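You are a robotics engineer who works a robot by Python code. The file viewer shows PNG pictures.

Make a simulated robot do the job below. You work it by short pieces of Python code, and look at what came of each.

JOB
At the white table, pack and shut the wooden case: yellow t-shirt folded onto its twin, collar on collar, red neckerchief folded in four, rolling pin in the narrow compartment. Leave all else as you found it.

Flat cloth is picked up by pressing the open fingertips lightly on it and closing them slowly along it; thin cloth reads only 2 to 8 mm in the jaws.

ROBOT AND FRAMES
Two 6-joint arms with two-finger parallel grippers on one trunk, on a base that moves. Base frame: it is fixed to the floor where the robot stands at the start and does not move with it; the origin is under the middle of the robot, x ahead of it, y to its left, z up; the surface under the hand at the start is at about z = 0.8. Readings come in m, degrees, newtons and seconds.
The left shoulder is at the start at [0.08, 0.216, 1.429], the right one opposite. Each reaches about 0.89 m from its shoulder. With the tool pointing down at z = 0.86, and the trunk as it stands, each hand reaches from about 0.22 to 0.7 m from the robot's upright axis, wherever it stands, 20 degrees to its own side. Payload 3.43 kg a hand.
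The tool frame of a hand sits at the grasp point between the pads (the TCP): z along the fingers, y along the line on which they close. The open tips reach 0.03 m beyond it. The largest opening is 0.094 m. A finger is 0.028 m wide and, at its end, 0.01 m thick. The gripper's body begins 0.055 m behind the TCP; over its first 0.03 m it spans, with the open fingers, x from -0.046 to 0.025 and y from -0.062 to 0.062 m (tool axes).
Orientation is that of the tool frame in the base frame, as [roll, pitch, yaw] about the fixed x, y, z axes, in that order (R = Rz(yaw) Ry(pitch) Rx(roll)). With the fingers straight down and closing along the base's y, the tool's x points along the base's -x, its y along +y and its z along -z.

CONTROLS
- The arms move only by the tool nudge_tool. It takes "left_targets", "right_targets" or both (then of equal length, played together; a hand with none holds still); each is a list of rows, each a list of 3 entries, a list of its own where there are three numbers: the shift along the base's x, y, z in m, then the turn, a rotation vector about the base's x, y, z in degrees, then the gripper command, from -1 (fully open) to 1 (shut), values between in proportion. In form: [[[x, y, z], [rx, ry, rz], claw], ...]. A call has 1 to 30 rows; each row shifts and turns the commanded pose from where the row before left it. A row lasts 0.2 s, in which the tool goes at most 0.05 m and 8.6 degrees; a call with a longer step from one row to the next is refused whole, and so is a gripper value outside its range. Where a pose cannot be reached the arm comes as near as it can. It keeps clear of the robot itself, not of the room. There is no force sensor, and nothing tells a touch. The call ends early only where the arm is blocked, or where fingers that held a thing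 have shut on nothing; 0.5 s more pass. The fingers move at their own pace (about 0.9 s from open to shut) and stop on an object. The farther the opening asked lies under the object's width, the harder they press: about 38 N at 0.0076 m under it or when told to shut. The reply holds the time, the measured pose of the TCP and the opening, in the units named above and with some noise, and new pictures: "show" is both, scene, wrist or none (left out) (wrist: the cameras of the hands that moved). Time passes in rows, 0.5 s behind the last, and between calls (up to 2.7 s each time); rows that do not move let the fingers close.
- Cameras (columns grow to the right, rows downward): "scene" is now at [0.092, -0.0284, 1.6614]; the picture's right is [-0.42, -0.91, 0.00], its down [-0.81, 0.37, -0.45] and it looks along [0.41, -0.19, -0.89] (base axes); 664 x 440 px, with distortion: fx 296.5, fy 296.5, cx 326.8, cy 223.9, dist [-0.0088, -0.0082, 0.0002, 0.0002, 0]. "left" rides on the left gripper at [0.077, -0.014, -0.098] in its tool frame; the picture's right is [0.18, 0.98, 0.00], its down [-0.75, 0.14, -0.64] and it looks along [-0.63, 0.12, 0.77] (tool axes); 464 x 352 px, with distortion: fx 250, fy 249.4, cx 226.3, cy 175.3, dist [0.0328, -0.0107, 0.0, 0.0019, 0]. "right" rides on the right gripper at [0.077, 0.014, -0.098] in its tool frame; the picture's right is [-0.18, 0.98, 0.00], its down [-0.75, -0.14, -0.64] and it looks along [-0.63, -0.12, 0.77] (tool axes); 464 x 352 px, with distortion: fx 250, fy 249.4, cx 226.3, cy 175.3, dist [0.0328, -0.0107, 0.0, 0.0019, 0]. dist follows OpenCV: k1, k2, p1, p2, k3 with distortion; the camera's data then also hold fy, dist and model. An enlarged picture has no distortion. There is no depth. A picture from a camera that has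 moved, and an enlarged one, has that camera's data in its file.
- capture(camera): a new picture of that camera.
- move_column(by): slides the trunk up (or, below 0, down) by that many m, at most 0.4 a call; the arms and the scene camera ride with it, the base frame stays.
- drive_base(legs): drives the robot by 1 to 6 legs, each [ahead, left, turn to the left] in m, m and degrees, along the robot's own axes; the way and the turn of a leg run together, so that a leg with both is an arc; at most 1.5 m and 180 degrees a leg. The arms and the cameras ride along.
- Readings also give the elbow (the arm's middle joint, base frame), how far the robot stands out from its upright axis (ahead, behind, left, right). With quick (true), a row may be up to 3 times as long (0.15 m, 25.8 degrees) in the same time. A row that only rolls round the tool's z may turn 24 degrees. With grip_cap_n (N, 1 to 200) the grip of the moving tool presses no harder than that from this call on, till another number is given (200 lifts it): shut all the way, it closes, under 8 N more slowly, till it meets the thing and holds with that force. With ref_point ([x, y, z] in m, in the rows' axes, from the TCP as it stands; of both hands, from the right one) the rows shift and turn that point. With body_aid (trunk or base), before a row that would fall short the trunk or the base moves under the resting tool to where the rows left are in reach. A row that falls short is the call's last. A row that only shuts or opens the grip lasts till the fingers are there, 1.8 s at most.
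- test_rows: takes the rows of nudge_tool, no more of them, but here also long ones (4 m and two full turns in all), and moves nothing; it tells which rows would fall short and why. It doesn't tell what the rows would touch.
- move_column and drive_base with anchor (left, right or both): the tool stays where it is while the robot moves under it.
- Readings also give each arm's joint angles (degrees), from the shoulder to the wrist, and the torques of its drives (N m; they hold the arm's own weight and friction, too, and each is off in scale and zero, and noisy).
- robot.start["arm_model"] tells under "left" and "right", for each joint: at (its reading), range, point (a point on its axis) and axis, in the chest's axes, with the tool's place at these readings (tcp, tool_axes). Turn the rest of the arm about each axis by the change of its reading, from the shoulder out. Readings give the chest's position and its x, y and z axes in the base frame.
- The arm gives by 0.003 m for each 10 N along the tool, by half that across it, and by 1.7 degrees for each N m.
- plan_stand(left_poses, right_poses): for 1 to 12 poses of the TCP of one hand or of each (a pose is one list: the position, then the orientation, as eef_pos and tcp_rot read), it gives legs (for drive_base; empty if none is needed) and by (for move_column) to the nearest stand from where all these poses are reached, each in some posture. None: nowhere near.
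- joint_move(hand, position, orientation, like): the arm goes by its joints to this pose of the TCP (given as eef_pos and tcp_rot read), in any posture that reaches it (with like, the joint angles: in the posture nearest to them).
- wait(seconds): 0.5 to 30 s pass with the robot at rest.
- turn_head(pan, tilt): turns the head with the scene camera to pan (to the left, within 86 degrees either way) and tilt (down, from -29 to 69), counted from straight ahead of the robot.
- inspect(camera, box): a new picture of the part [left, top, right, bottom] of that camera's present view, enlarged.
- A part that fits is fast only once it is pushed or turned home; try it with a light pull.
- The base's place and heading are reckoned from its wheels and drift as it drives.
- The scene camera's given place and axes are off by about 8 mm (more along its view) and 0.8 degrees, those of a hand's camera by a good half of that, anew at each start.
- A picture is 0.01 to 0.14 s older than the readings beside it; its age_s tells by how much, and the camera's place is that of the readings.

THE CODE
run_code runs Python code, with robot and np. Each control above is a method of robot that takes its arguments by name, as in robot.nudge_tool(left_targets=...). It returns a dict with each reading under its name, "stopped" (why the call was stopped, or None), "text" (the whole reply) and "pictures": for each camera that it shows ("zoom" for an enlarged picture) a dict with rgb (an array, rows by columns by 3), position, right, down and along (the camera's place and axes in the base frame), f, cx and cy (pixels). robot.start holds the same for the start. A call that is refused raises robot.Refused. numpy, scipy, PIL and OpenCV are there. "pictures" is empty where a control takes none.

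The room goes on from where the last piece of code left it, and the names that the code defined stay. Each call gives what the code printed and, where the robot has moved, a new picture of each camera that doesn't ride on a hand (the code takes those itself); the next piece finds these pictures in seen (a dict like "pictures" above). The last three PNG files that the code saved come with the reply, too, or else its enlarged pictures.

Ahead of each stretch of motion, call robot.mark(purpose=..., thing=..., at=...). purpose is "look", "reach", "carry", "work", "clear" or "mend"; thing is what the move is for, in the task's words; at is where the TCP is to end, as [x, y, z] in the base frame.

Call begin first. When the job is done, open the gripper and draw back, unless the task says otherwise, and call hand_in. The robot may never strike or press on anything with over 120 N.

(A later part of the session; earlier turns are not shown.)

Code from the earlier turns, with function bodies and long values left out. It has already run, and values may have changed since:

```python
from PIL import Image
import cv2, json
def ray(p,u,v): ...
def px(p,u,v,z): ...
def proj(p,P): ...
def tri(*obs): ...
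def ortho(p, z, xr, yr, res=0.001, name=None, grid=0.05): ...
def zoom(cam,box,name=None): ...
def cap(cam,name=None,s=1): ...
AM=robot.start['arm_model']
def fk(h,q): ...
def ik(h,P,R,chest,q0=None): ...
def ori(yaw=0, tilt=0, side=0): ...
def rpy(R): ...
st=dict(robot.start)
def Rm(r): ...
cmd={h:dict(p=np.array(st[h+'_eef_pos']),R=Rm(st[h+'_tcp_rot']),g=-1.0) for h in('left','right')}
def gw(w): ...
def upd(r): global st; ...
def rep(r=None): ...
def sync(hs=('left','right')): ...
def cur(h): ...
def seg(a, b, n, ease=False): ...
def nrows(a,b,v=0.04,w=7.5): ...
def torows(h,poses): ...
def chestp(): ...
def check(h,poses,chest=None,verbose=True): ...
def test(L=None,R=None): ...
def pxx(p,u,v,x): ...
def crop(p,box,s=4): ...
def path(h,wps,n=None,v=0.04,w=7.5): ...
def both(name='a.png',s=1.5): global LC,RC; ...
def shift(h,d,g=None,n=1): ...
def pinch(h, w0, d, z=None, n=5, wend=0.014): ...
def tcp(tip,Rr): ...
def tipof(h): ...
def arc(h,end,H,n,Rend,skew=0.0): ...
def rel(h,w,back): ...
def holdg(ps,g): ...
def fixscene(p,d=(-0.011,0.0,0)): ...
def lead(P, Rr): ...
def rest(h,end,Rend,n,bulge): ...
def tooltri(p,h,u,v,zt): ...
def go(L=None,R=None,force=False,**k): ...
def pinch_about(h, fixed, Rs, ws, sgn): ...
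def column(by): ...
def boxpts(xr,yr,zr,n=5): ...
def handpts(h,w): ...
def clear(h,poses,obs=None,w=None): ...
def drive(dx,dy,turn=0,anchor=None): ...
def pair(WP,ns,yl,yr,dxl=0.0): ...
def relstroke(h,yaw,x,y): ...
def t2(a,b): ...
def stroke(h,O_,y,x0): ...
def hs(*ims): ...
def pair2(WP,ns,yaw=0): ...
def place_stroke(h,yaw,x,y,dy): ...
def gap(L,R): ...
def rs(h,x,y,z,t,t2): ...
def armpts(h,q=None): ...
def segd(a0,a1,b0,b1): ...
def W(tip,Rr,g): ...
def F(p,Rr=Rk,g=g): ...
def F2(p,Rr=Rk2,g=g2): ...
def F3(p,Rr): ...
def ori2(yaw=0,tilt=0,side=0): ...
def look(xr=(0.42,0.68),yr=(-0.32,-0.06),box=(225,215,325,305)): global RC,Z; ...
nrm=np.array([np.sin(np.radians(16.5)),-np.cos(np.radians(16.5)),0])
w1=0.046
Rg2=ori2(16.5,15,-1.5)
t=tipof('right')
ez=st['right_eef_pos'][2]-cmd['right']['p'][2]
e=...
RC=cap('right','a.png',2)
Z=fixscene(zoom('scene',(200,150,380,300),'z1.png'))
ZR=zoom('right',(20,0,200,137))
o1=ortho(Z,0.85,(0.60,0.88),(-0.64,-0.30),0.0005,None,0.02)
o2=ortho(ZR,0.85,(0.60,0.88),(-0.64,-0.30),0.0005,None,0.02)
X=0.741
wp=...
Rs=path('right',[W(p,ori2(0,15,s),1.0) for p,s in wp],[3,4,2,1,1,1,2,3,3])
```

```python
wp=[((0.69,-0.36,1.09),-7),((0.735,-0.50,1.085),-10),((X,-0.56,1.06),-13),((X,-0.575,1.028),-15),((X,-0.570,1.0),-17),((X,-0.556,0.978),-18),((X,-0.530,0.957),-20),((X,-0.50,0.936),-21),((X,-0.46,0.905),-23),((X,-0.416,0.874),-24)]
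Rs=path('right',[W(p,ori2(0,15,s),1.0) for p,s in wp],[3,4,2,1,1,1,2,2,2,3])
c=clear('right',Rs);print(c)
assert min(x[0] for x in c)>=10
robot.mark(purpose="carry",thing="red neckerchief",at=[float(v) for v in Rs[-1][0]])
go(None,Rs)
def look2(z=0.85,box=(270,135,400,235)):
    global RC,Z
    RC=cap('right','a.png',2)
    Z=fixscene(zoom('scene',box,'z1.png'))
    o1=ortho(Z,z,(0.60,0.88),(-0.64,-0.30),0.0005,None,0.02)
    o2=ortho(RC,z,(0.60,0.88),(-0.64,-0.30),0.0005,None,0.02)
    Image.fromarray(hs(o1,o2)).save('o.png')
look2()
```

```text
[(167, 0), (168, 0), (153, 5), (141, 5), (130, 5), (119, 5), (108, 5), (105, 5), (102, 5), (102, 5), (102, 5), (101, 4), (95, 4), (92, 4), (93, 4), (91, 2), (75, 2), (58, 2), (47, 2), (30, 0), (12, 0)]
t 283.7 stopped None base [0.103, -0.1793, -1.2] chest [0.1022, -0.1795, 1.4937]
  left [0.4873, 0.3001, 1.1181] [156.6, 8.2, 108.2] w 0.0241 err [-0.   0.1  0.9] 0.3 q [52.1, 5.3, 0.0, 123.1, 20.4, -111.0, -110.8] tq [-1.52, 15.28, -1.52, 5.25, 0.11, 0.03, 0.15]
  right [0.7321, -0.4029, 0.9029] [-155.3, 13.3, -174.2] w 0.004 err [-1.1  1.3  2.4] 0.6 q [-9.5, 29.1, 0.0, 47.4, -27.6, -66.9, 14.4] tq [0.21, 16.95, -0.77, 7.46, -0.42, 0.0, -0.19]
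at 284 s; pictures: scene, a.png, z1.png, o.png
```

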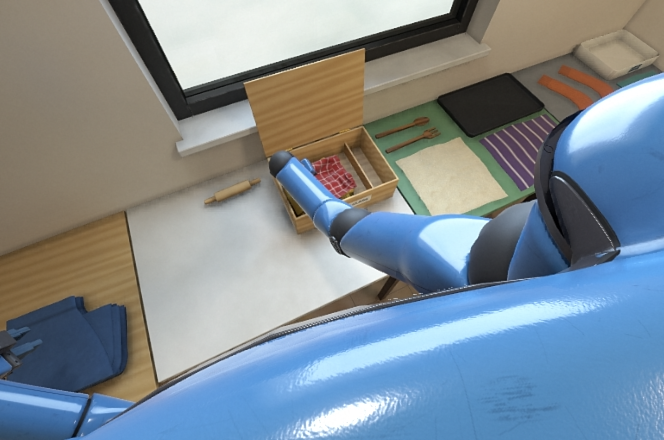

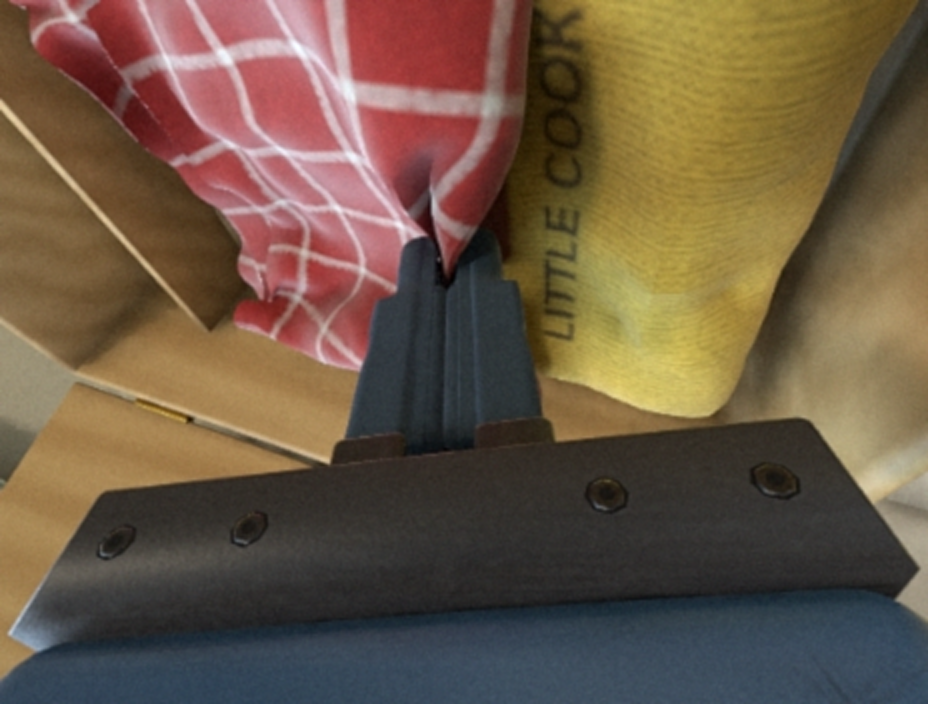

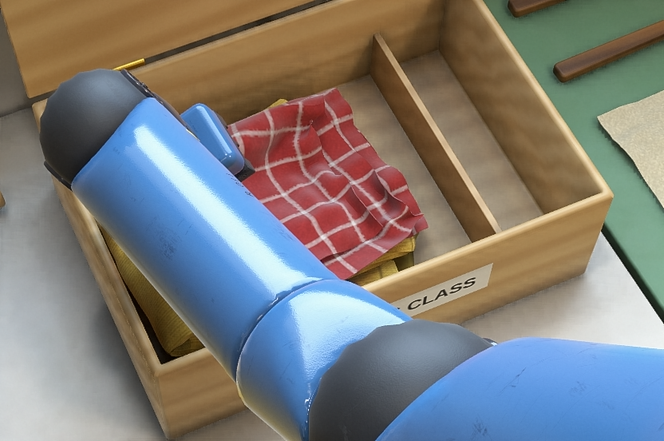

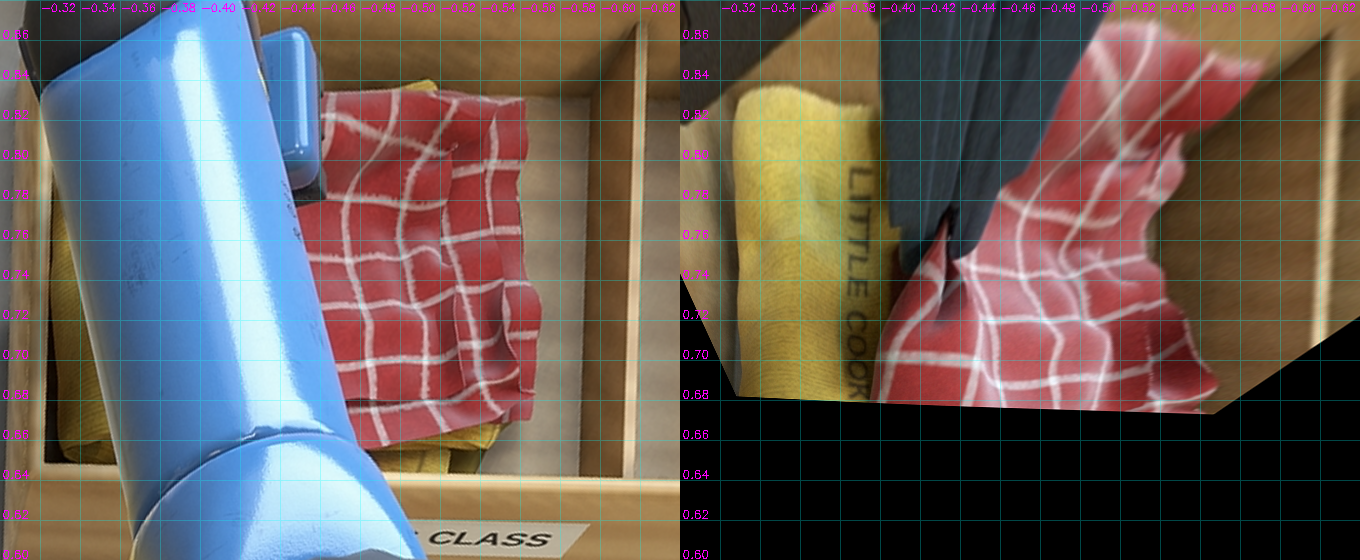

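```python
fx=np.array([X,-0.412,0.868])
Rl_=[ori2(0,15,s) for s in (-22,-18,-13,-8,-4,0)]
ws=[0.013,0.018,0.026,0.034,0.042,0.05]
zs=[0.868,0.865,0.863,0.862,0.862,0.863]
Rs=[]
for Rr,w,z_ in zip(Rl_,ws,zs):
    f=fx.copy();f[2]=z_
    Rs.append((f-Rr[:,1]*w/2-0.03*Rr[:,2],Rr,gw(w)))
Rs.append(Rs[-1])
tp=Rs[-1][0]+0.03*Rs[-1][1][:,2]
Rs+=seg(Rs[-1],W(tp+[-0.005,-0.002,0.04],ori2(0,15,0),gw(0.05)),2)
Rs+=seg(Rs[-1],W([0.722,-0.47,0.95],ori2(0,15,0),gw(0.05)),2)
c=clear('right',Rs);print(c)
assert min(x[0] for x in c)>=8
robot.mark(purpose="clear",thing="red neckerchief",at=[float(v) for v in Rs[-1][0]])
go(None,Rs)
look2()
```

```text
[(15, 0), (22, 0), (29, 2), (31, 2), (33, 2), (35, 2), (35, 2), (55, 2), (73, 0), (94, 0), (100, 2)]
t 286.5 stopped None base [0.103, -0.1794, -1.2] chest [0.102, -0.1798, 1.4937]
  left [0.4871, 0.2999, 1.1183] [156.6, 8.2, 108.2] w 0.0241 err [-0.2 -0.1  1.1] 0.3 q [52.1, 5.3, 0.0, 123.1, 20.4, -111.0, -110.8] tq [-1.55, 14.89, -2.0, 4.53, 0.25, -0.03, 0.17]
  right [0.7122, -0.4694, 0.981] [-179.8, 14.8, -179.8] w 0.0504 err [-2.   0.6  2. ] 0.3 q [7.4, 21.6, 0.0, 76.7, 2.1, -83.6, -8.7] tq [-0.07, 16.32, -0.84, 7.54, -0.05, 0.32, -0.12]
at 287 s; pictures: scene, a.png, z1.png, o.png
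```

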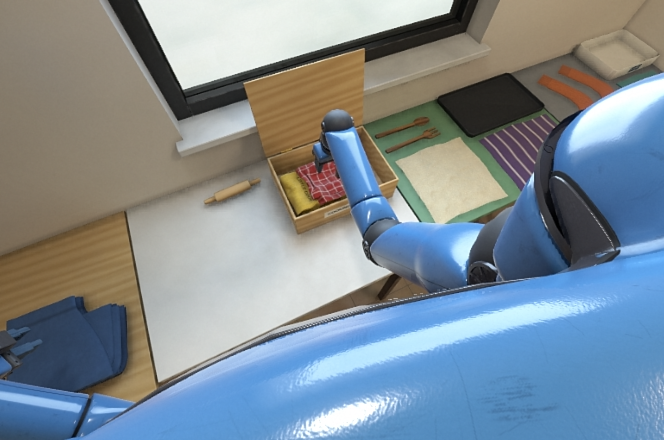

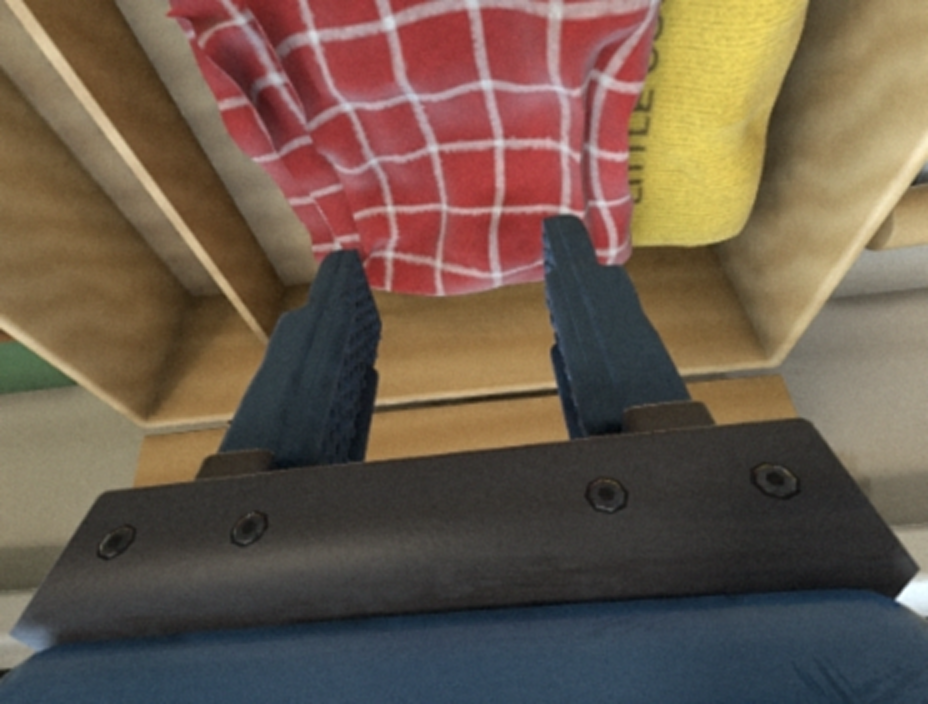

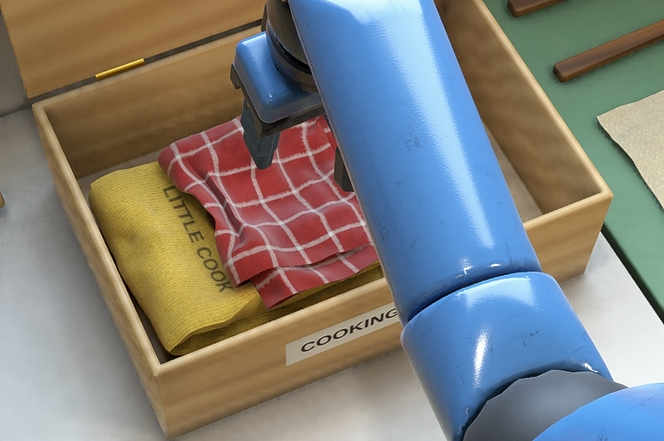

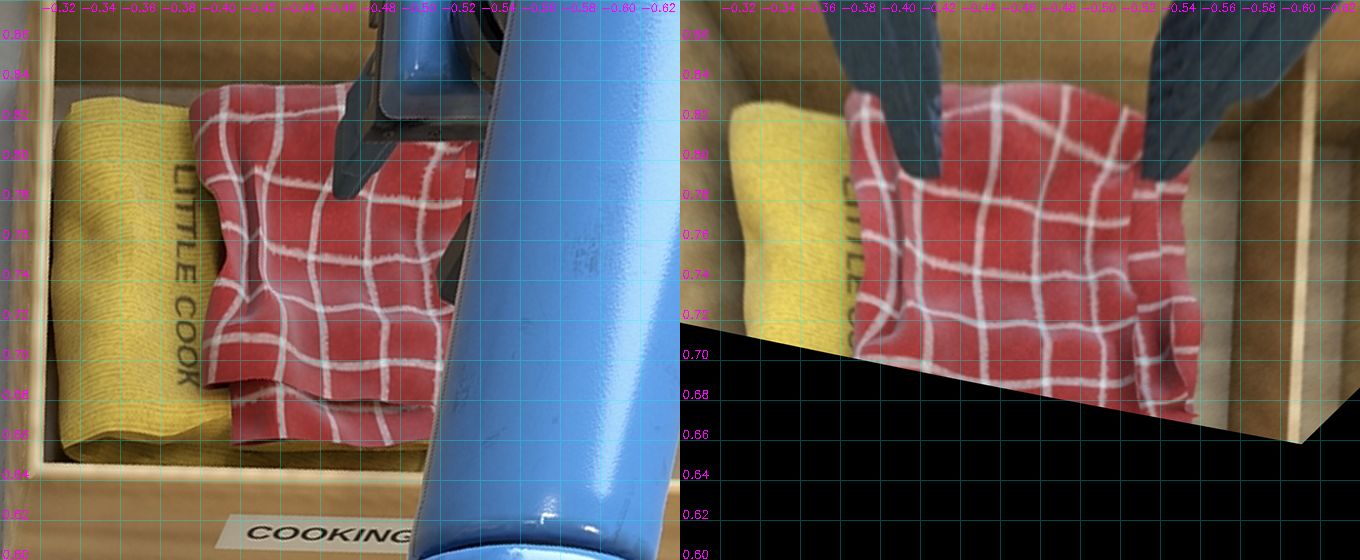

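```python
ZR=zoom('right',(70,0,340,165),'z1.png')
ims=[]
for z_ in (0.865,0.88):
    o1=ortho(Z,z_,(0.64,0.86),(-0.50,-0.36),0.0004,None,0.02)
    o2=ortho(ZR,z_,(0.64,0.86),(-0.50,-0.36),0.0004,None,0.02)
    ims+=[o1,o2]
Image.fromarray(hs(*ims)).save('o.png')
ZP=fixscene(zoom('scene',(190,160,280,220),'z2.png'))
```

```text
at 287 s; pictures: z1.png, o.png, z2.png
```

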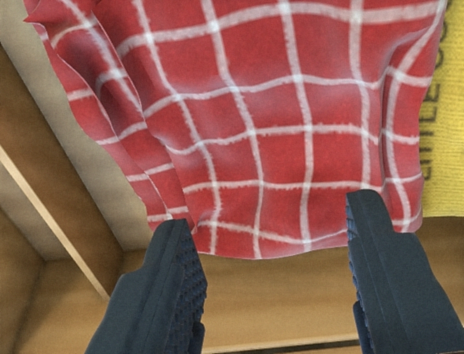

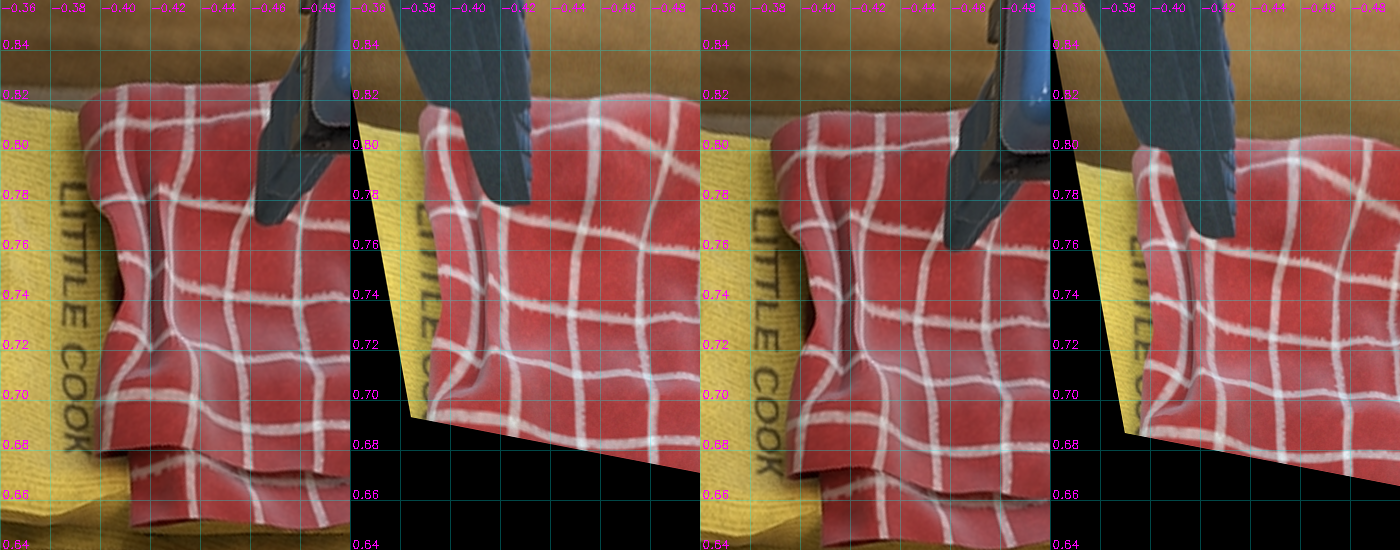

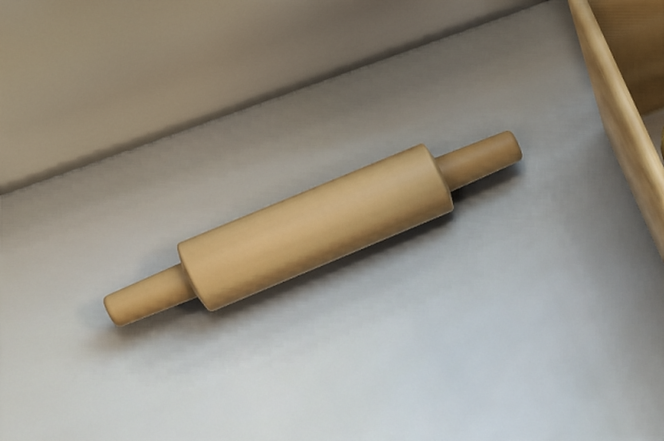

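```python
Rw=ori2(0,12,8)
Rs=path('right',[W([0.716,-0.470,0.885],Rw,1.0),W([0.714,-0.476,0.858],Rw,1.0),W([0.714,-0.482,0.843],Rw,1.0),W([0.714,-0.510,0.838],Rw,1.0)],[3,1,2,4])
c=clear('right',Rs);print(c)
assert min(x[0] for x in c)>=8
robot.mark(purpose="work",thing="red neckerchief",at=[float(v) for v in Rs[-1][0]])
go(None,Rs)
look2()
```

```text
[(91, 2), (82, 2), (62, 2), (35, 2), (28, 2), (20, 2), (19, 2), (18, 2), (17, 2), (15, 2)]
t 289.0 stopped None base [0.103, -0.1794, -1.2] chest [0.1019, -0.1801, 1.4937]
  left [0.487, 0.2997, 1.1184] [156.6, 8.2, 108.2] w 0.0241 err [-0.3 -0.3  1.2] 0.3 q [52.1, 5.3, 0.0, 123.1, 20.4, -111.0, -110.8] tq [-0.15, 14.83, -1.74, 4.78, 0.06, -0.02, 0.21]
  right [0.7066, -0.5139, 0.8697] [171.8, 11.6, 178.5] w 0.0 err [-1.2  0.2  2.6] 0.3 q [15.4, 30.9, 0.0, 41.1, 12.2, -63.5, -20.5] tq [0.79, 17.35, -0.76, 6.43, 0.13, 0.17, -0.17]
at 289 s; pictures: scene, a.png, z1.png, o.png
```

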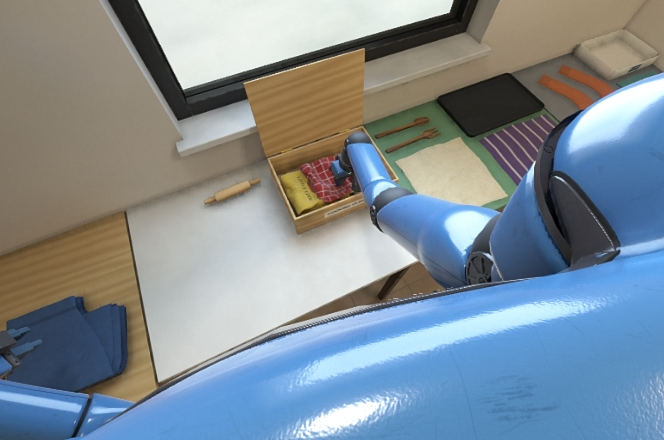

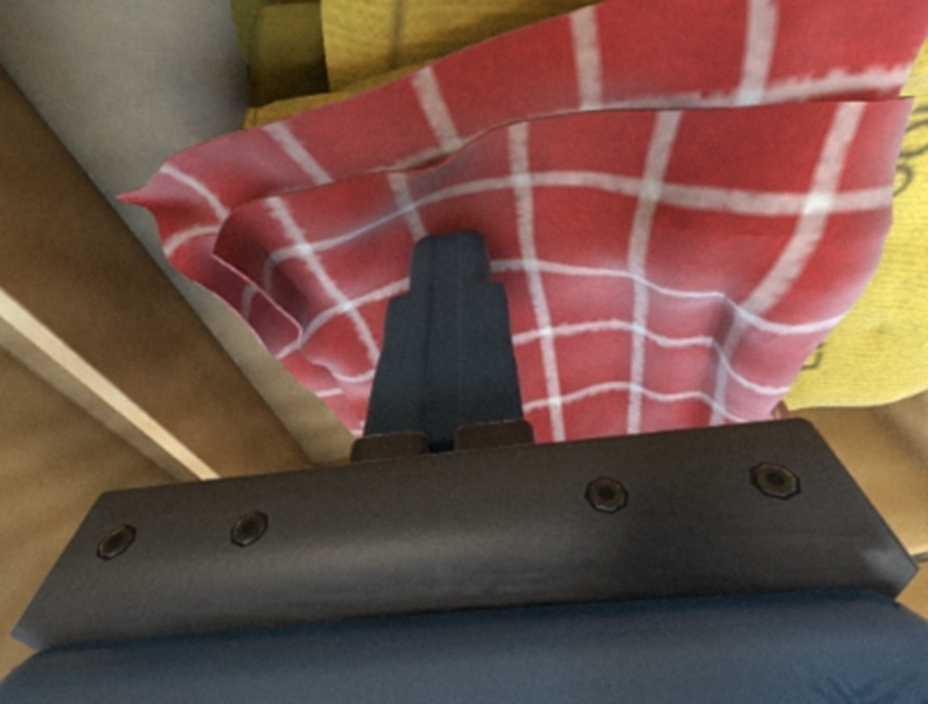

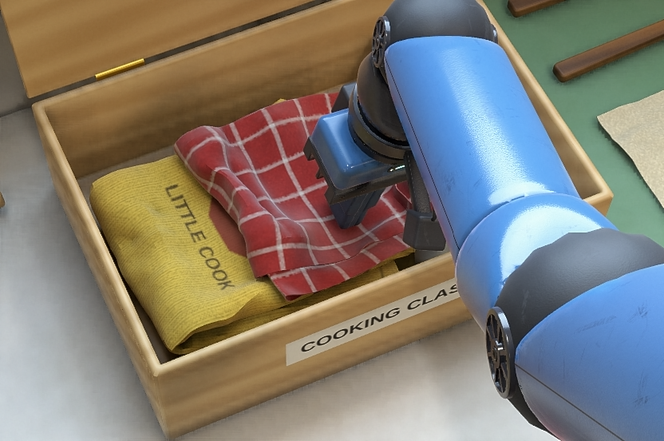

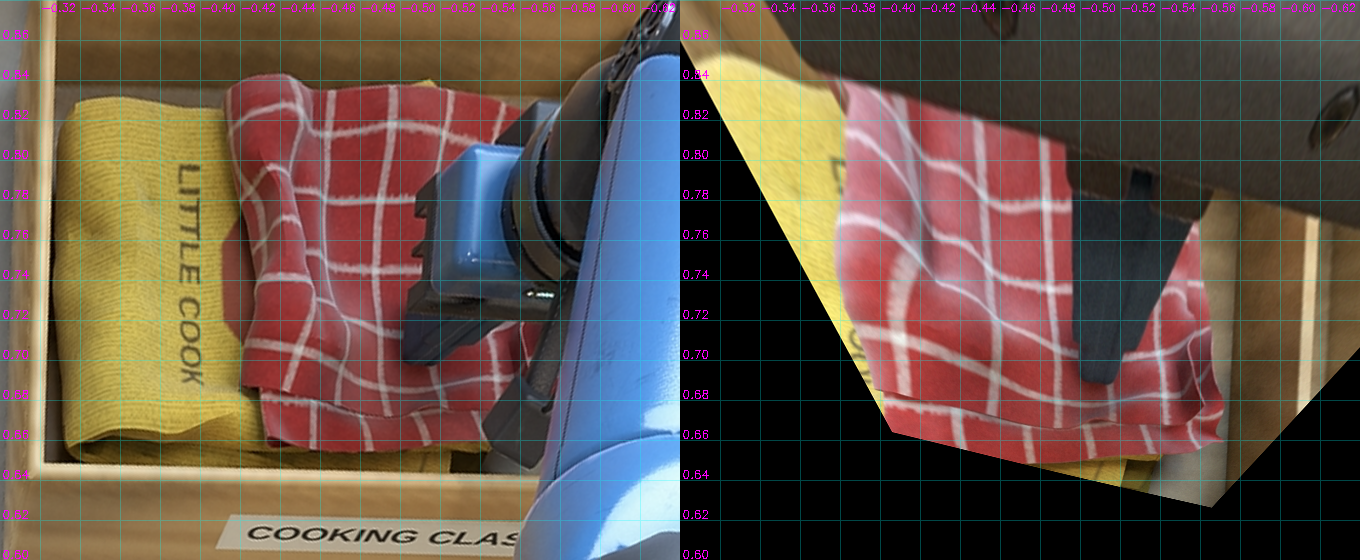

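```python
V1=cap('right')
Rs=path('right',[W([0.712,-0.511,0.87],Rw,1.0),W([0.705,-0.505,0.975],ori2(0,14,0),gw(0.04))],[2,3])
robot.mark(purpose="clear",thing="red neckerchief",at=[float(v) for v in Rs[-1][0]])
go(None,Rs)
look2()
V2=RC
V2z=zoom('right',(0,0,260,230),'z2.png')
```

```text
t 290.4 stopped None base [0.103, -0.1793, -1.2] chest [0.1017, -0.1798, 1.4937]
  left [0.4869, 0.2999, 1.1183] [156.6, 8.2, 108.2] w 0.0241 err [-0.4 -0.1  1.1] 0.3 q [52.1, 5.3, 0.0, 123.1, 20.4, -111.0, -110.8] tq [-0.95, 14.98, -1.48, 5.23, 0.17, 0.05, 0.18]
  right [0.6956, -0.5038, 1.0064] [-179.6, 13.6, -179.9] w 0.04 err [-2.1  1.2  2.3] 0.6 q [11.6, 21.0, 0.0, 82.4, 2.6, -90.0, -12.4] tq [0.54, 16.04, -0.86, 7.6, 0.08, 0.29, -0.2]
at 290 s; pictures: scene, z1.png, o.png, z2.png
```

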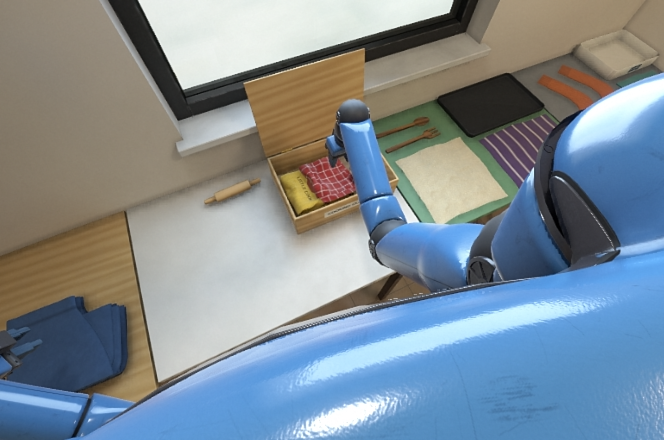

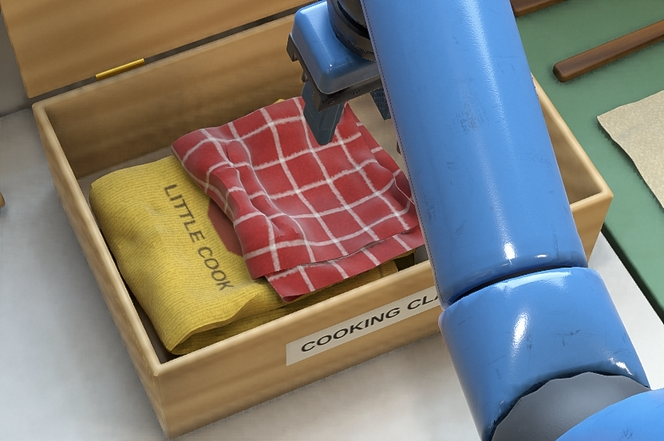

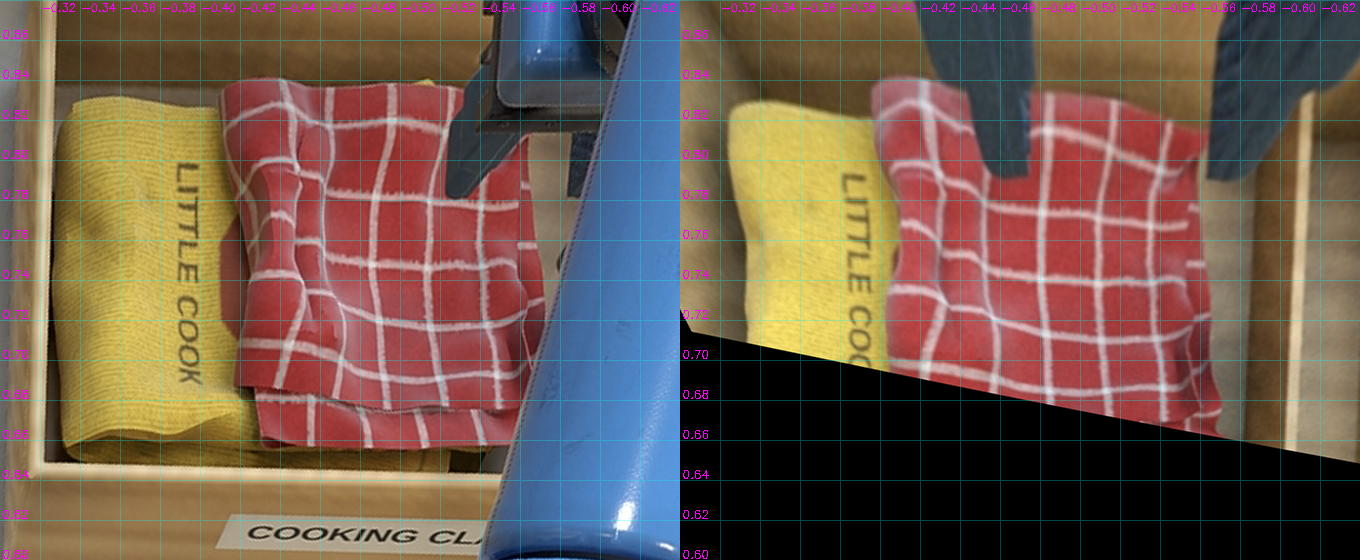

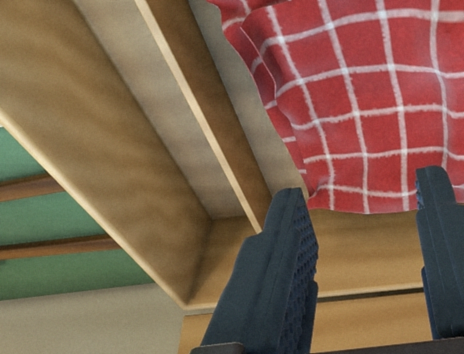

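```python
print(V2z['rgb'].shape)
Image.fromarray(cv2.resize(V2z['rgb'],None,fx=2.5,fy=2.5,interpolation=cv2.INTER_CUBIC)).save('z2.png')
Image.fromarray(cv2.resize(V1['rgb'],None,fx=2.5,fy=2.5,interpolation=cv2.INTER_CUBIC)).save('z1.png')
print(V1['position'],V2z['position'])
```

```text
(354, 464, 3)
[ 0.612 -0.51   0.95 ] [ 0.598 -0.488  1.082]
at 290 s; pictures: z2.png, z1.png
```

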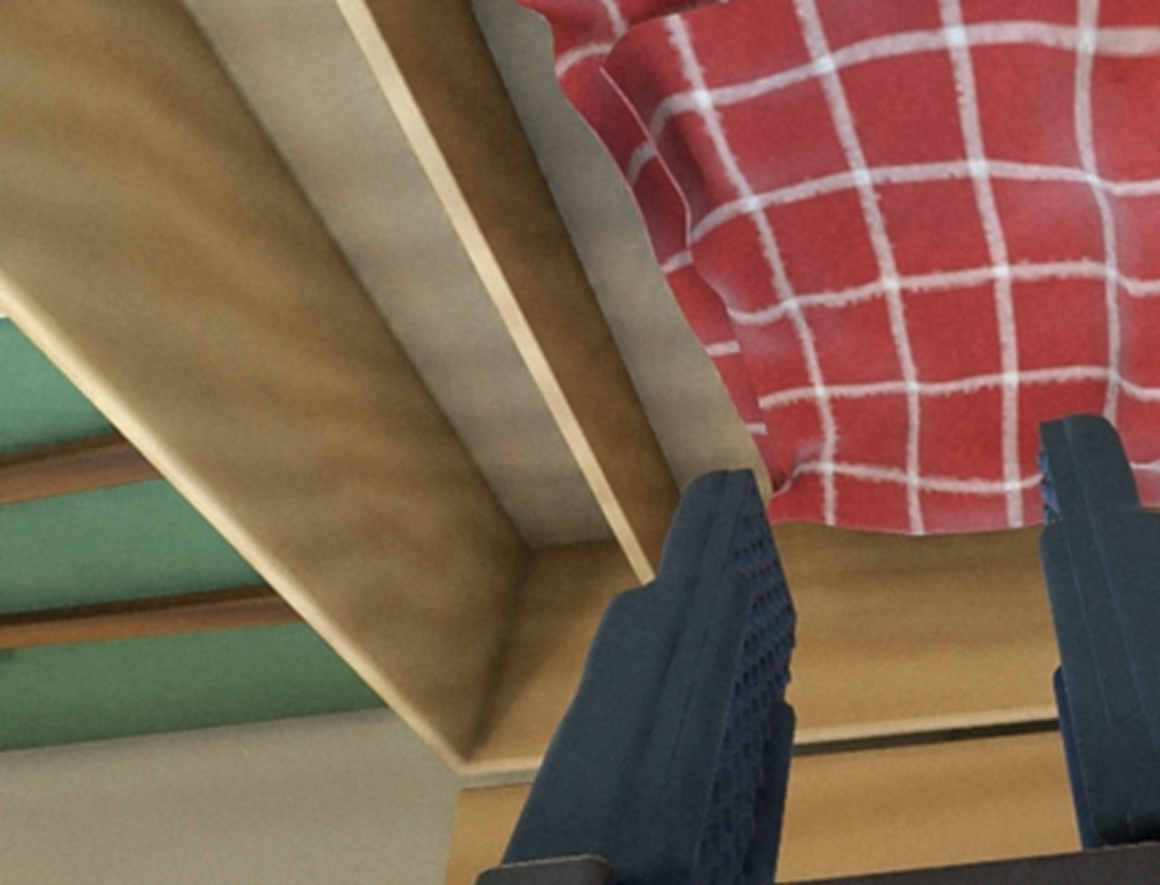

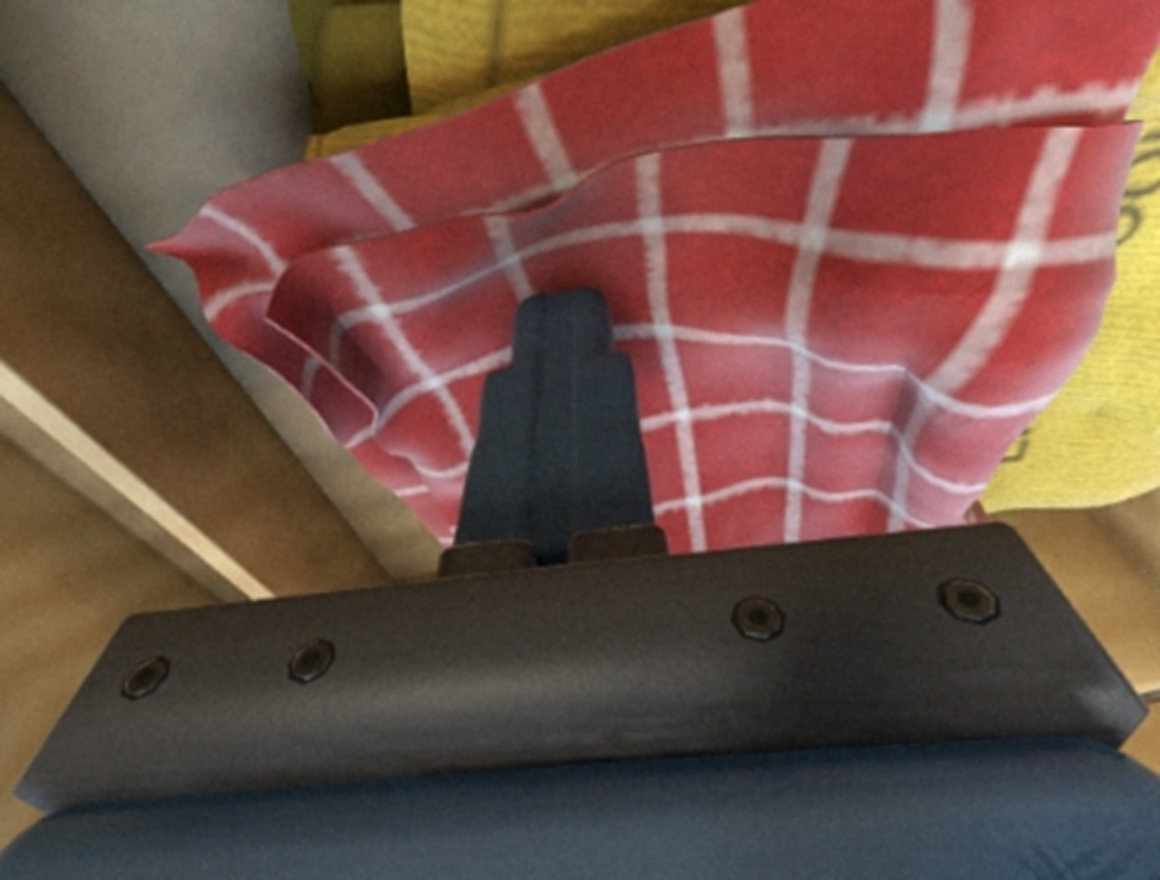

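```python
np.set_printoptions(precision=4,suppress=True)
def P_(p,u,v,z,s=2.5): return px(p,(u+0.5)/s-0.5,(v+0.5)/s-0.5,z)
for z_ in (0.805,0.81,0.815):
    print('floor',z_,'div bottom V2',P_(V2z,470,0,z_),P_(V2z,675,478,z_),'V1',P_(V1,0,80,z_),P_(V1,390,577,z_))
    print('   wall floor',P_(V2z,183,0,z_),P_(V2z,530,550,z_))
for z_ in (0.85,0.86,0.87,0.88):
    print('top',z_,'V2',P_(V2z,365,0,z_),P_(V2z,336,0,z_),P_(V2z,652,570,z_),'V1',P_(V1,0,360,z_),P_(V1,0,393,z_),P_(V1,272,597,z_))
for z_ in (0.905,0.912):
    print('rim',P_(V2z,0,272,z_),P_(V2z,0,308,z_),P_(V2z,465,762,z_))
# finger profile from V1 (shut): intersect with tool plane x=+0.014
Rr=Rm([171.8,11.6,178.5]);p0=np.array([0.7066,-0.5139,0.8697])
def intool(p,u,v,xx,s=2.5):
    d=ray(p,(u+.5)/s-.5,(v+.5)/s-.5)[0];o=Rr.T@(p['position']-p0);d=Rr.T@d
    return o+d*(xx-o[0])/d[0]
for nm,(u,v),(u2,v2) in [('tip',(521,302),(603,295)),('step lo',(511,365),(612,350)),('step hi',(487,375),(631,357)),('mid',(478,440),(638,425)),('base',(456,545),(653,523)),('blk',(441,552),(664,530))]:
    print(nm,intool(V1,u,v,0.012),intool(V1,u2,v2,0.012))
```

```text
floor 0.805 div bottom V2 [ 0.6713 -0.599   0.805 ] [ 0.8268 -0.606   0.805 ] V1 [ 0.6439 -0.6002  0.805 ] [ 0.852  -0.6102  0.805 ]
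   wall floor [ 0.6583 -0.6662  0.805 ] [ 0.8505 -0.6758  0.805 ]
floor 0.81 div bottom V2 [ 0.67  -0.597  0.81 ] [ 0.8226 -0.6039  0.81  ] V1 [ 0.6428 -0.5971  0.81  ] [ 0.8437 -0.6068  0.81  ]
   wall floor [ 0.6572 -0.663   0.81  ] [ 0.8459 -0.6724  0.81  ]
floor 0.815 div bottom V2 [ 0.6687 -0.595   0.815 ] [ 0.8185 -0.6018  0.815 ] V1 [ 0.6416 -0.5941  0.815 ] [ 0.8355 -0.6034  0.815 ]
   wall floor [ 0.6561 -0.6598  0.815 ] [ 0.8414 -0.669   0.815 ]
top 0.85 V2 [ 0.6554 -0.6018  0.85  ] [ 0.6543 -0.6075  0.85  ] [ 0.8275 -0.6097  0.85  ] V1 [ 0.6726 -0.6083  0.85  ] [ 0.6791 -0.6143  0.85  ] [ 0.7719 -0.614   0.85  ]
top 0.86 V2 [ 0.653  -0.5969  0.86  ] [ 0.6519 -0.6024  0.86  ] [ 0.8176 -0.6045  0.86  ] V1 [ 0.6665 -0.5985  0.86  ] [ 0.6724 -0.604   0.86  ] [ 0.756  -0.6037  0.86  ]
top 0.87 V2 [ 0.6505 -0.592   0.87  ] [ 0.6495 -0.5973  0.87  ] [ 0.8077 -0.5993  0.87  ] V1 [ 0.6604 -0.5888  0.87  ] [ 0.6657 -0.5936  0.87  ] [ 0.74   -0.5934  0.87  ]
top 0.88 V2 [ 0.648  -0.5872  0.88  ] [ 0.6471 -0.5921  0.88  ] [ 0.7979 -0.594   0.88  ] V1 [ 0.6544 -0.579   0.88  ] [ 0.659  -0.5833  0.88  ] [ 0.724  -0.5831  0.88  ]
rim [ 0.6691 -0.6689  0.905 ] [ 0.6755 -0.6755  0.905 ] [ 0.8485 -0.6775  0.905 ]
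rim [ 0.6663 -0.6617  0.912 ] [ 0.6724 -0.6682  0.912 ] [ 0.8387 -0.6701  0.912 ]
tip [ 0.012  -0.008   0.0339] [0.012  0.0109 0.0304]
step lo [ 0.012  -0.0085  0.0076] [0.012  0.0117 0.0072]
step hi [ 0.012  -0.0132  0.0054] [0.012  0.0151 0.0037]
mid [ 0.012  -0.0128 -0.0146] [ 0.012   0.0146 -0.0168]
base [ 0.012  -0.0134 -0.0379] [ 0.012   0.0147 -0.0385]
blk [ 0.012  -0.0155 -0.0389] [ 0.012   0.0161 -0.04  ]
at 290 s; pictures: none, as the robot has not moved
```

```python
def Q_(u,v,z): return px(ZP,u,v,z)
for nm,(u,v) in dict(endL=(111,311),endR=(516,146),barL=(194,278),barR=(440,178)).items(): print(nm,Q_(u,v,0.821))
def ang(p,a,b):
    d1=ray(p,*a)[0];d2=ray(p,*b)[0];return np.arccos(d1@d2/np.linalg.norm(d1)/np.linalg.norm(d2))
D=np.linalg.norm(Q_(317,228,0.821)-ZP['position'])
print('barrel',ang(ZP,(302,192),(331,260))*D,'handle',ang(ZP,(143,281),(156,312))*D)
print(AM['right']['range'])
def ori3(yaw,tilt=0,side=0): return ori(yaw,tilt,side)
for base in [(0.215,-0.17),(0.22,-0.14)]:
  for cz in (1.33,1.37,1.41):
    ch=np.array([*base,cz]);print(ch)
    for nm,tip,Rr in [('pick',(0.863,-0.08,0.813),ori(-90,18,0)),('pick+5',(0.863,-0.08,0.813),ori(-90,18,-6)),('lift',(0.80,-0.12,0.96),ori(-80,18,0)),('mid',(0.68,-0.38,0.97),ori(-30,14,0)),('over',(0.645,-0.63,0.96),ori(-2,6,-8)),('place',(0.645,-0.636,0.822),ori(-2,6,-8))]:
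        print('  ',nm,ik('right',tcp(tip,Rr),Rr,ch,st['right_joint angles']))
```

```text
endL [ 0.8631 -0.0568  0.821 ]
endR [ 0.8692 -0.2676  0.821 ]
barL [ 0.8638 -0.0984  0.821 ]
barR [ 0.8674 -0.2265  0.821 ]
barrel 0.03582560124332749 handle 0.01596897050660124
[[-107.0, 107.0], [-66.0, 124.0], [0.0, 0.0], [2.0, 147.0], [-164.0, 164.0], [-115.0, 115.0], [-172.0, 172.0]]
[ 0.215 -0.17   1.33 ]
   pick (array([-31.7,  41. ,   0. ,  47.6,  -9.7, -73.4, 123.2]), 0.0)
   pick+5 (array([-33.6,  44.8,   0. ,  40.3, -15.3, -73.6, 125.5]), 0.0)
   lift (array([ -31.5,   31.6,    0. ,   91.5,   -9.7, -107.4,  107.3]), 0.0)
   mid (array([  -1. ,    3.6,    0. ,  133.2,   -0.3, -115. ,   30.8]), 26.6)
   over (array([  32.9,   11. ,    0. ,  121.9,   -4.2, -115. ,  -33.9]), 29.0)
   place (array([  33.8,    7.2,    0. ,  103.6,   -3.3, -101.3,  -33.1]), 0.0)
[ 0.215 -0.17   1.37 ]
   pick (array([-31.7,  44. ,   0. ,  34.7, -10.4, -63.6, 125.1]), 0.0)
   pick+5 (array([-33.6,  51.5,   0. ,  19.4, -17. , -60. , 129.8]), 0.0)
   lift (array([ -31.5,   29. ,    0. ,   88.1,   -9.5, -101.5,  108.4]), 0.0)
   mid (array([  -1. ,    3.4,    0. ,  127.9,   -0.3, -115. ,   30.8]), 7.8)
   over (array([  33. ,   10.9,    0. ,  116.4,   -3.9, -115. ,  -33.5]), 10.1)
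   place (array([ 33.8,   6. ,   0. ,  97.8,  -3.3, -94.3, -32.7]), 0.0)
[ 0.215 -0.17   1.41 ]
   pick (array([-31.6,  51.2,   0. ,  12.5, -12.3, -47.6, 128.5]), 6.2)
   pick+5 (array([-33.3,  51.3,   0. ,  12.5, -18.2, -50. , 132. ]), 14.6)
   lift (array([-31.5,  27.1,   0. ,  83.9,  -9.3, -95.4, 109.4]), 0.0)
   mid (array([  -1. ,    1.4,    0. ,  123.1,   -0.2, -110.5,   30.9]), 0.0)
   over (array([  33. ,    9.7,    0. ,  111.4,   -3.6, -111.6,  -33.1]), 0.0)
   place (array([ 33.8,   5.6,   0. ,  91.1,  -3.3, -87.3, -32.3]), 0.0)
[ 0.22 -0.14  1.33]
   pick (array([-29.3,  36.2,   0. ,  56.3,  -8.9, -76.8, 120.2]), 0.0)
   pick+5 (array([-31.4,  39. ,   0. ,  51. , -14.5, -77.8, 122. ]), 0.0)
   lift (array([ -28.9,   28.9,    0. ,   96.3,   -9.1, -109.1,  104.7]), 0.0)
   mid (array([   4.3,    2.9,    0. ,  134. ,    1.3, -115. ,   26.5]), 27.0)
   over (array([  36.9,   13.3,    0. ,  118.9,   -3.4, -115. ,  -37.4]), 26.5)
   place (array([  37.7,    9.2,    0. ,  101. ,   -2.7, -100.6,  -36.8]), 0.0)
[ 0.22 -0.14  1.37]
   pick (array([-29.3,  37.7,   0. ,  46.4,  -9.3, -68.5, 121.6]), 0.0)
   pick+5 (array([-31.4,  41.3,   0. ,  39.5, -15.3, -68.9, 124.4]), 0.0)
   lift (array([ -28.9,   26.1,    0. ,   93. ,   -8.8, -103.1,  105.7]), 0.0)
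   mid (array([   4.3,    2.7,    0. ,  128.7,    1.2, -115. ,   26.4]), 8.1)
   over (array([  37. ,   13.2,    0. ,  113.5,   -3.1, -115. ,  -37.1]), 7.5)
   place (array([ 37.7,   8.1,   0. ,  95.1,  -2.6, -93.6, -36.5]), 0.0)
[ 0.22 -0.14  1.41]
   pick (array([-29.3,  42.2,   0. ,  30.5, -10.3, -57.3, 123.8]), 0.0)
   pick+5 (array([-31.3,  51. ,   0. ,  12.5, -18.1, -51.9, 130.1]), 1.6)
   lift (array([-28.9,  24. ,   0. ,  88.8,  -8.6, -96.9, 106.6]), 0.0)
   mid (array([   4.3,    0.8,    0. ,  123.8,    1.1, -110.6,   26.2]), 0.0)
   over (array([  37. ,   11.6,    0. ,  108.8,   -2.9, -110.8,  -36.7]), 0.0)
   place (array([ 37.7,   7.8,   0. ,  88.4,  -2.6, -86.5, -36.2]), 0.0)
at 290 s; pictures: none, as the robot has not moved
```

```python
Rp_=ori(-88.5,18,-3)
Rs=path('right',[W([0.712,-0.115,0.985],Rp_,gw(0.036))],[12])
print(clear('right',Rs))
robot.mark(purpose="reach",thing="rolling pin",at=[0.82,-0.075,0.92])
go(None,Rs)
drive(0.115,0.04)
column(-0.096)
RC=cap('right','a.png',2)
ZP=fixscene(zoom('scene',(150,150,330,270),'z1.png'))
```

```text
[(95, 2), (92, 2), (85, 0), (70, 0), (66, 0), (58, 0), (61, 0), (71, 0), (92, 0), (120, 0), (151, 0), (184, 0)]
t 293.3 stopped None base [0.103, -0.1793, -1.2] chest [0.102, -0.1797, 1.4937]
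  left [0.4871, 0.3, 1.1182] [156.6, 8.2, 108.2] w 0.0241 err [-0.2  0.   1. ] 0.3 q [52.1, 5.3, 0.0, 123.1, 20.4, -111.0, -110.8] tq [-1.26, 15.64, -1.83, 4.94, 0.21, -0.03, 0.21]
  right [0.7011, -0.1129, 1.0161] [162.2, 3.3, 91.3] w 0.0371 err [-1.6  0.6  2.6] 0.2 q [-33.6, 32.6, 0.0, 64.5, -11.9, -83.5, 120.7] tq [0.84, 18.38, -0.81, 8.11, -0.16, 0.32, -0.17]
t 295.2 stopped None base [0.216, -0.1417, -1.2] chest [0.2151, -0.1412, 1.4938]
  left [0.6013, 0.3388, 1.1198] [156.4, 8.2, 108.2] w 0.0241 err [0. 0. 0.] 0.0 q [52.1, 5.3, 0.0, 123.1, 20.4, -111.0, -110.8] tq [-1.77, 14.64, -1.17, 6.11, 0.17, 0.19, 0.05]
  right [0.8154, -0.0741, 1.0176] [162.1, 3.2, 91.4] w 0.0371 err [0. 0. 0.] 0.0 q [-33.6, 32.6, 0.0, 64.6, -11.8, -83.5, 120.6] tq [0.52, 18.54, -0.84, 8.13, -0.29, 0.38, -0.15]
t 296.9 stopped None base [0.2161, -0.1417, -1.2] chest [0.2188, -0.1401, 1.3977]
  left [0.6042, 0.3399, 1.0233] [156.6, 8.2, 108.2] w 0.0241 err [ 2.9  1.1 -0.5] 0.2 q [52.1, 5.4, 0.0, 123.2, 20.5, -111.2, -110.7] tq [-1.02, 14.66, -1.56, 5.48, 0.01, 0.13, 0.01]
  right [0.8179, -0.0731, 0.9207] [162.2, 3.2, 91.4] w 0.0371 err [ 2.5  1.  -0.9] 0.1 q [-33.6, 32.6, 0.0, 64.7, -11.8, -83.6, 120.5] tq [0.76, 18.66, -0.84, 7.56, -0.22, 0.34, -0.2]
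at 297 s; pictures: scene, a.png, z1.png
```

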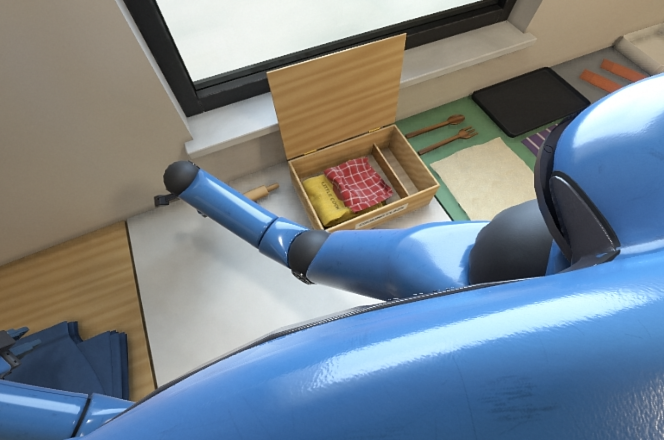

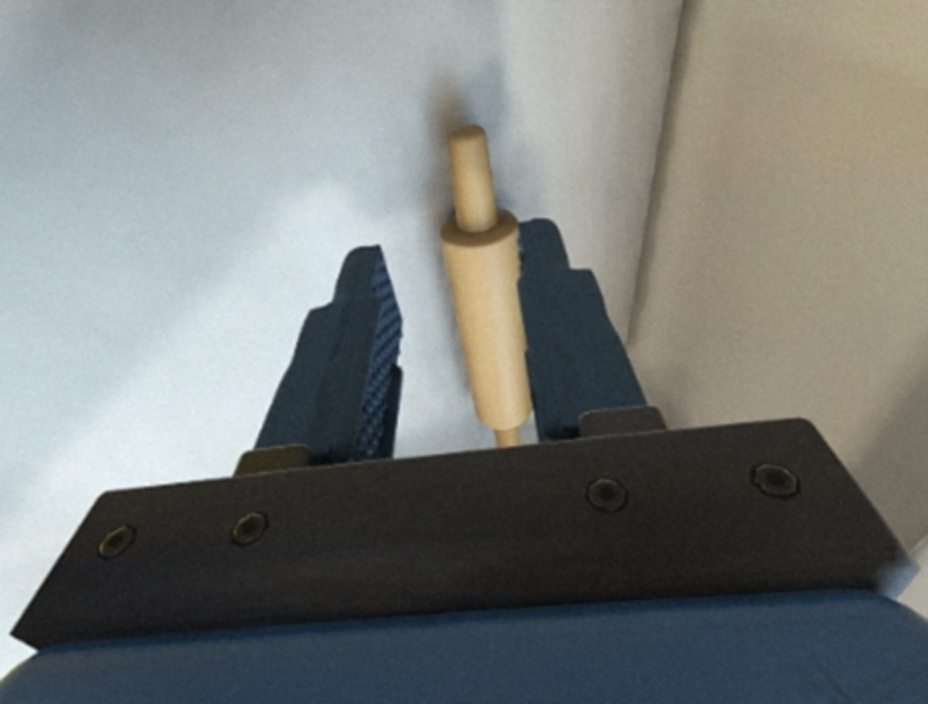

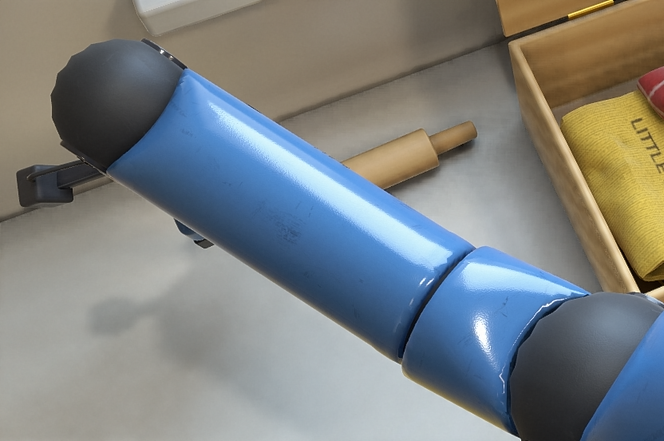

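```python
sync(['right'])
ZH=zoom('right',(180,45,300,136),'z1.png')
ZC=fixscene(zoom('scene',(275,115,450,235),'z2.png'))
for nm,(u,v) in dict(end=(467,135),face=(479,228),far=(505,415)).items(): print(nm,P_(RC,u,v,0.819,2))
D=np.linalg.norm(P_(RC,479,228,0.819,2)-RC['position']);print('barrel',ang(RC,(441/2,234/2),(518/2,222/2))*D)
o1=ortho(ZC,0.912,(0.57,0.89),(-0.71,-0.28),0.0006,None,0.02);o2=ortho(ZC,0.845,(0.57,0.89),(-0.71,-0.28),0.0006,None,0.02)
Image.fromarray(hs(o1,o2)).save('o.png')
```

```text
end [ 0.8584 -0.0615  0.819 ]
face [ 0.8587 -0.1023  0.819 ]
far [ 0.8608 -0.234   0.819 ]
barrel 0.03464490561314563
at 297 s; pictures: z1.png, z2.png, o.png
```

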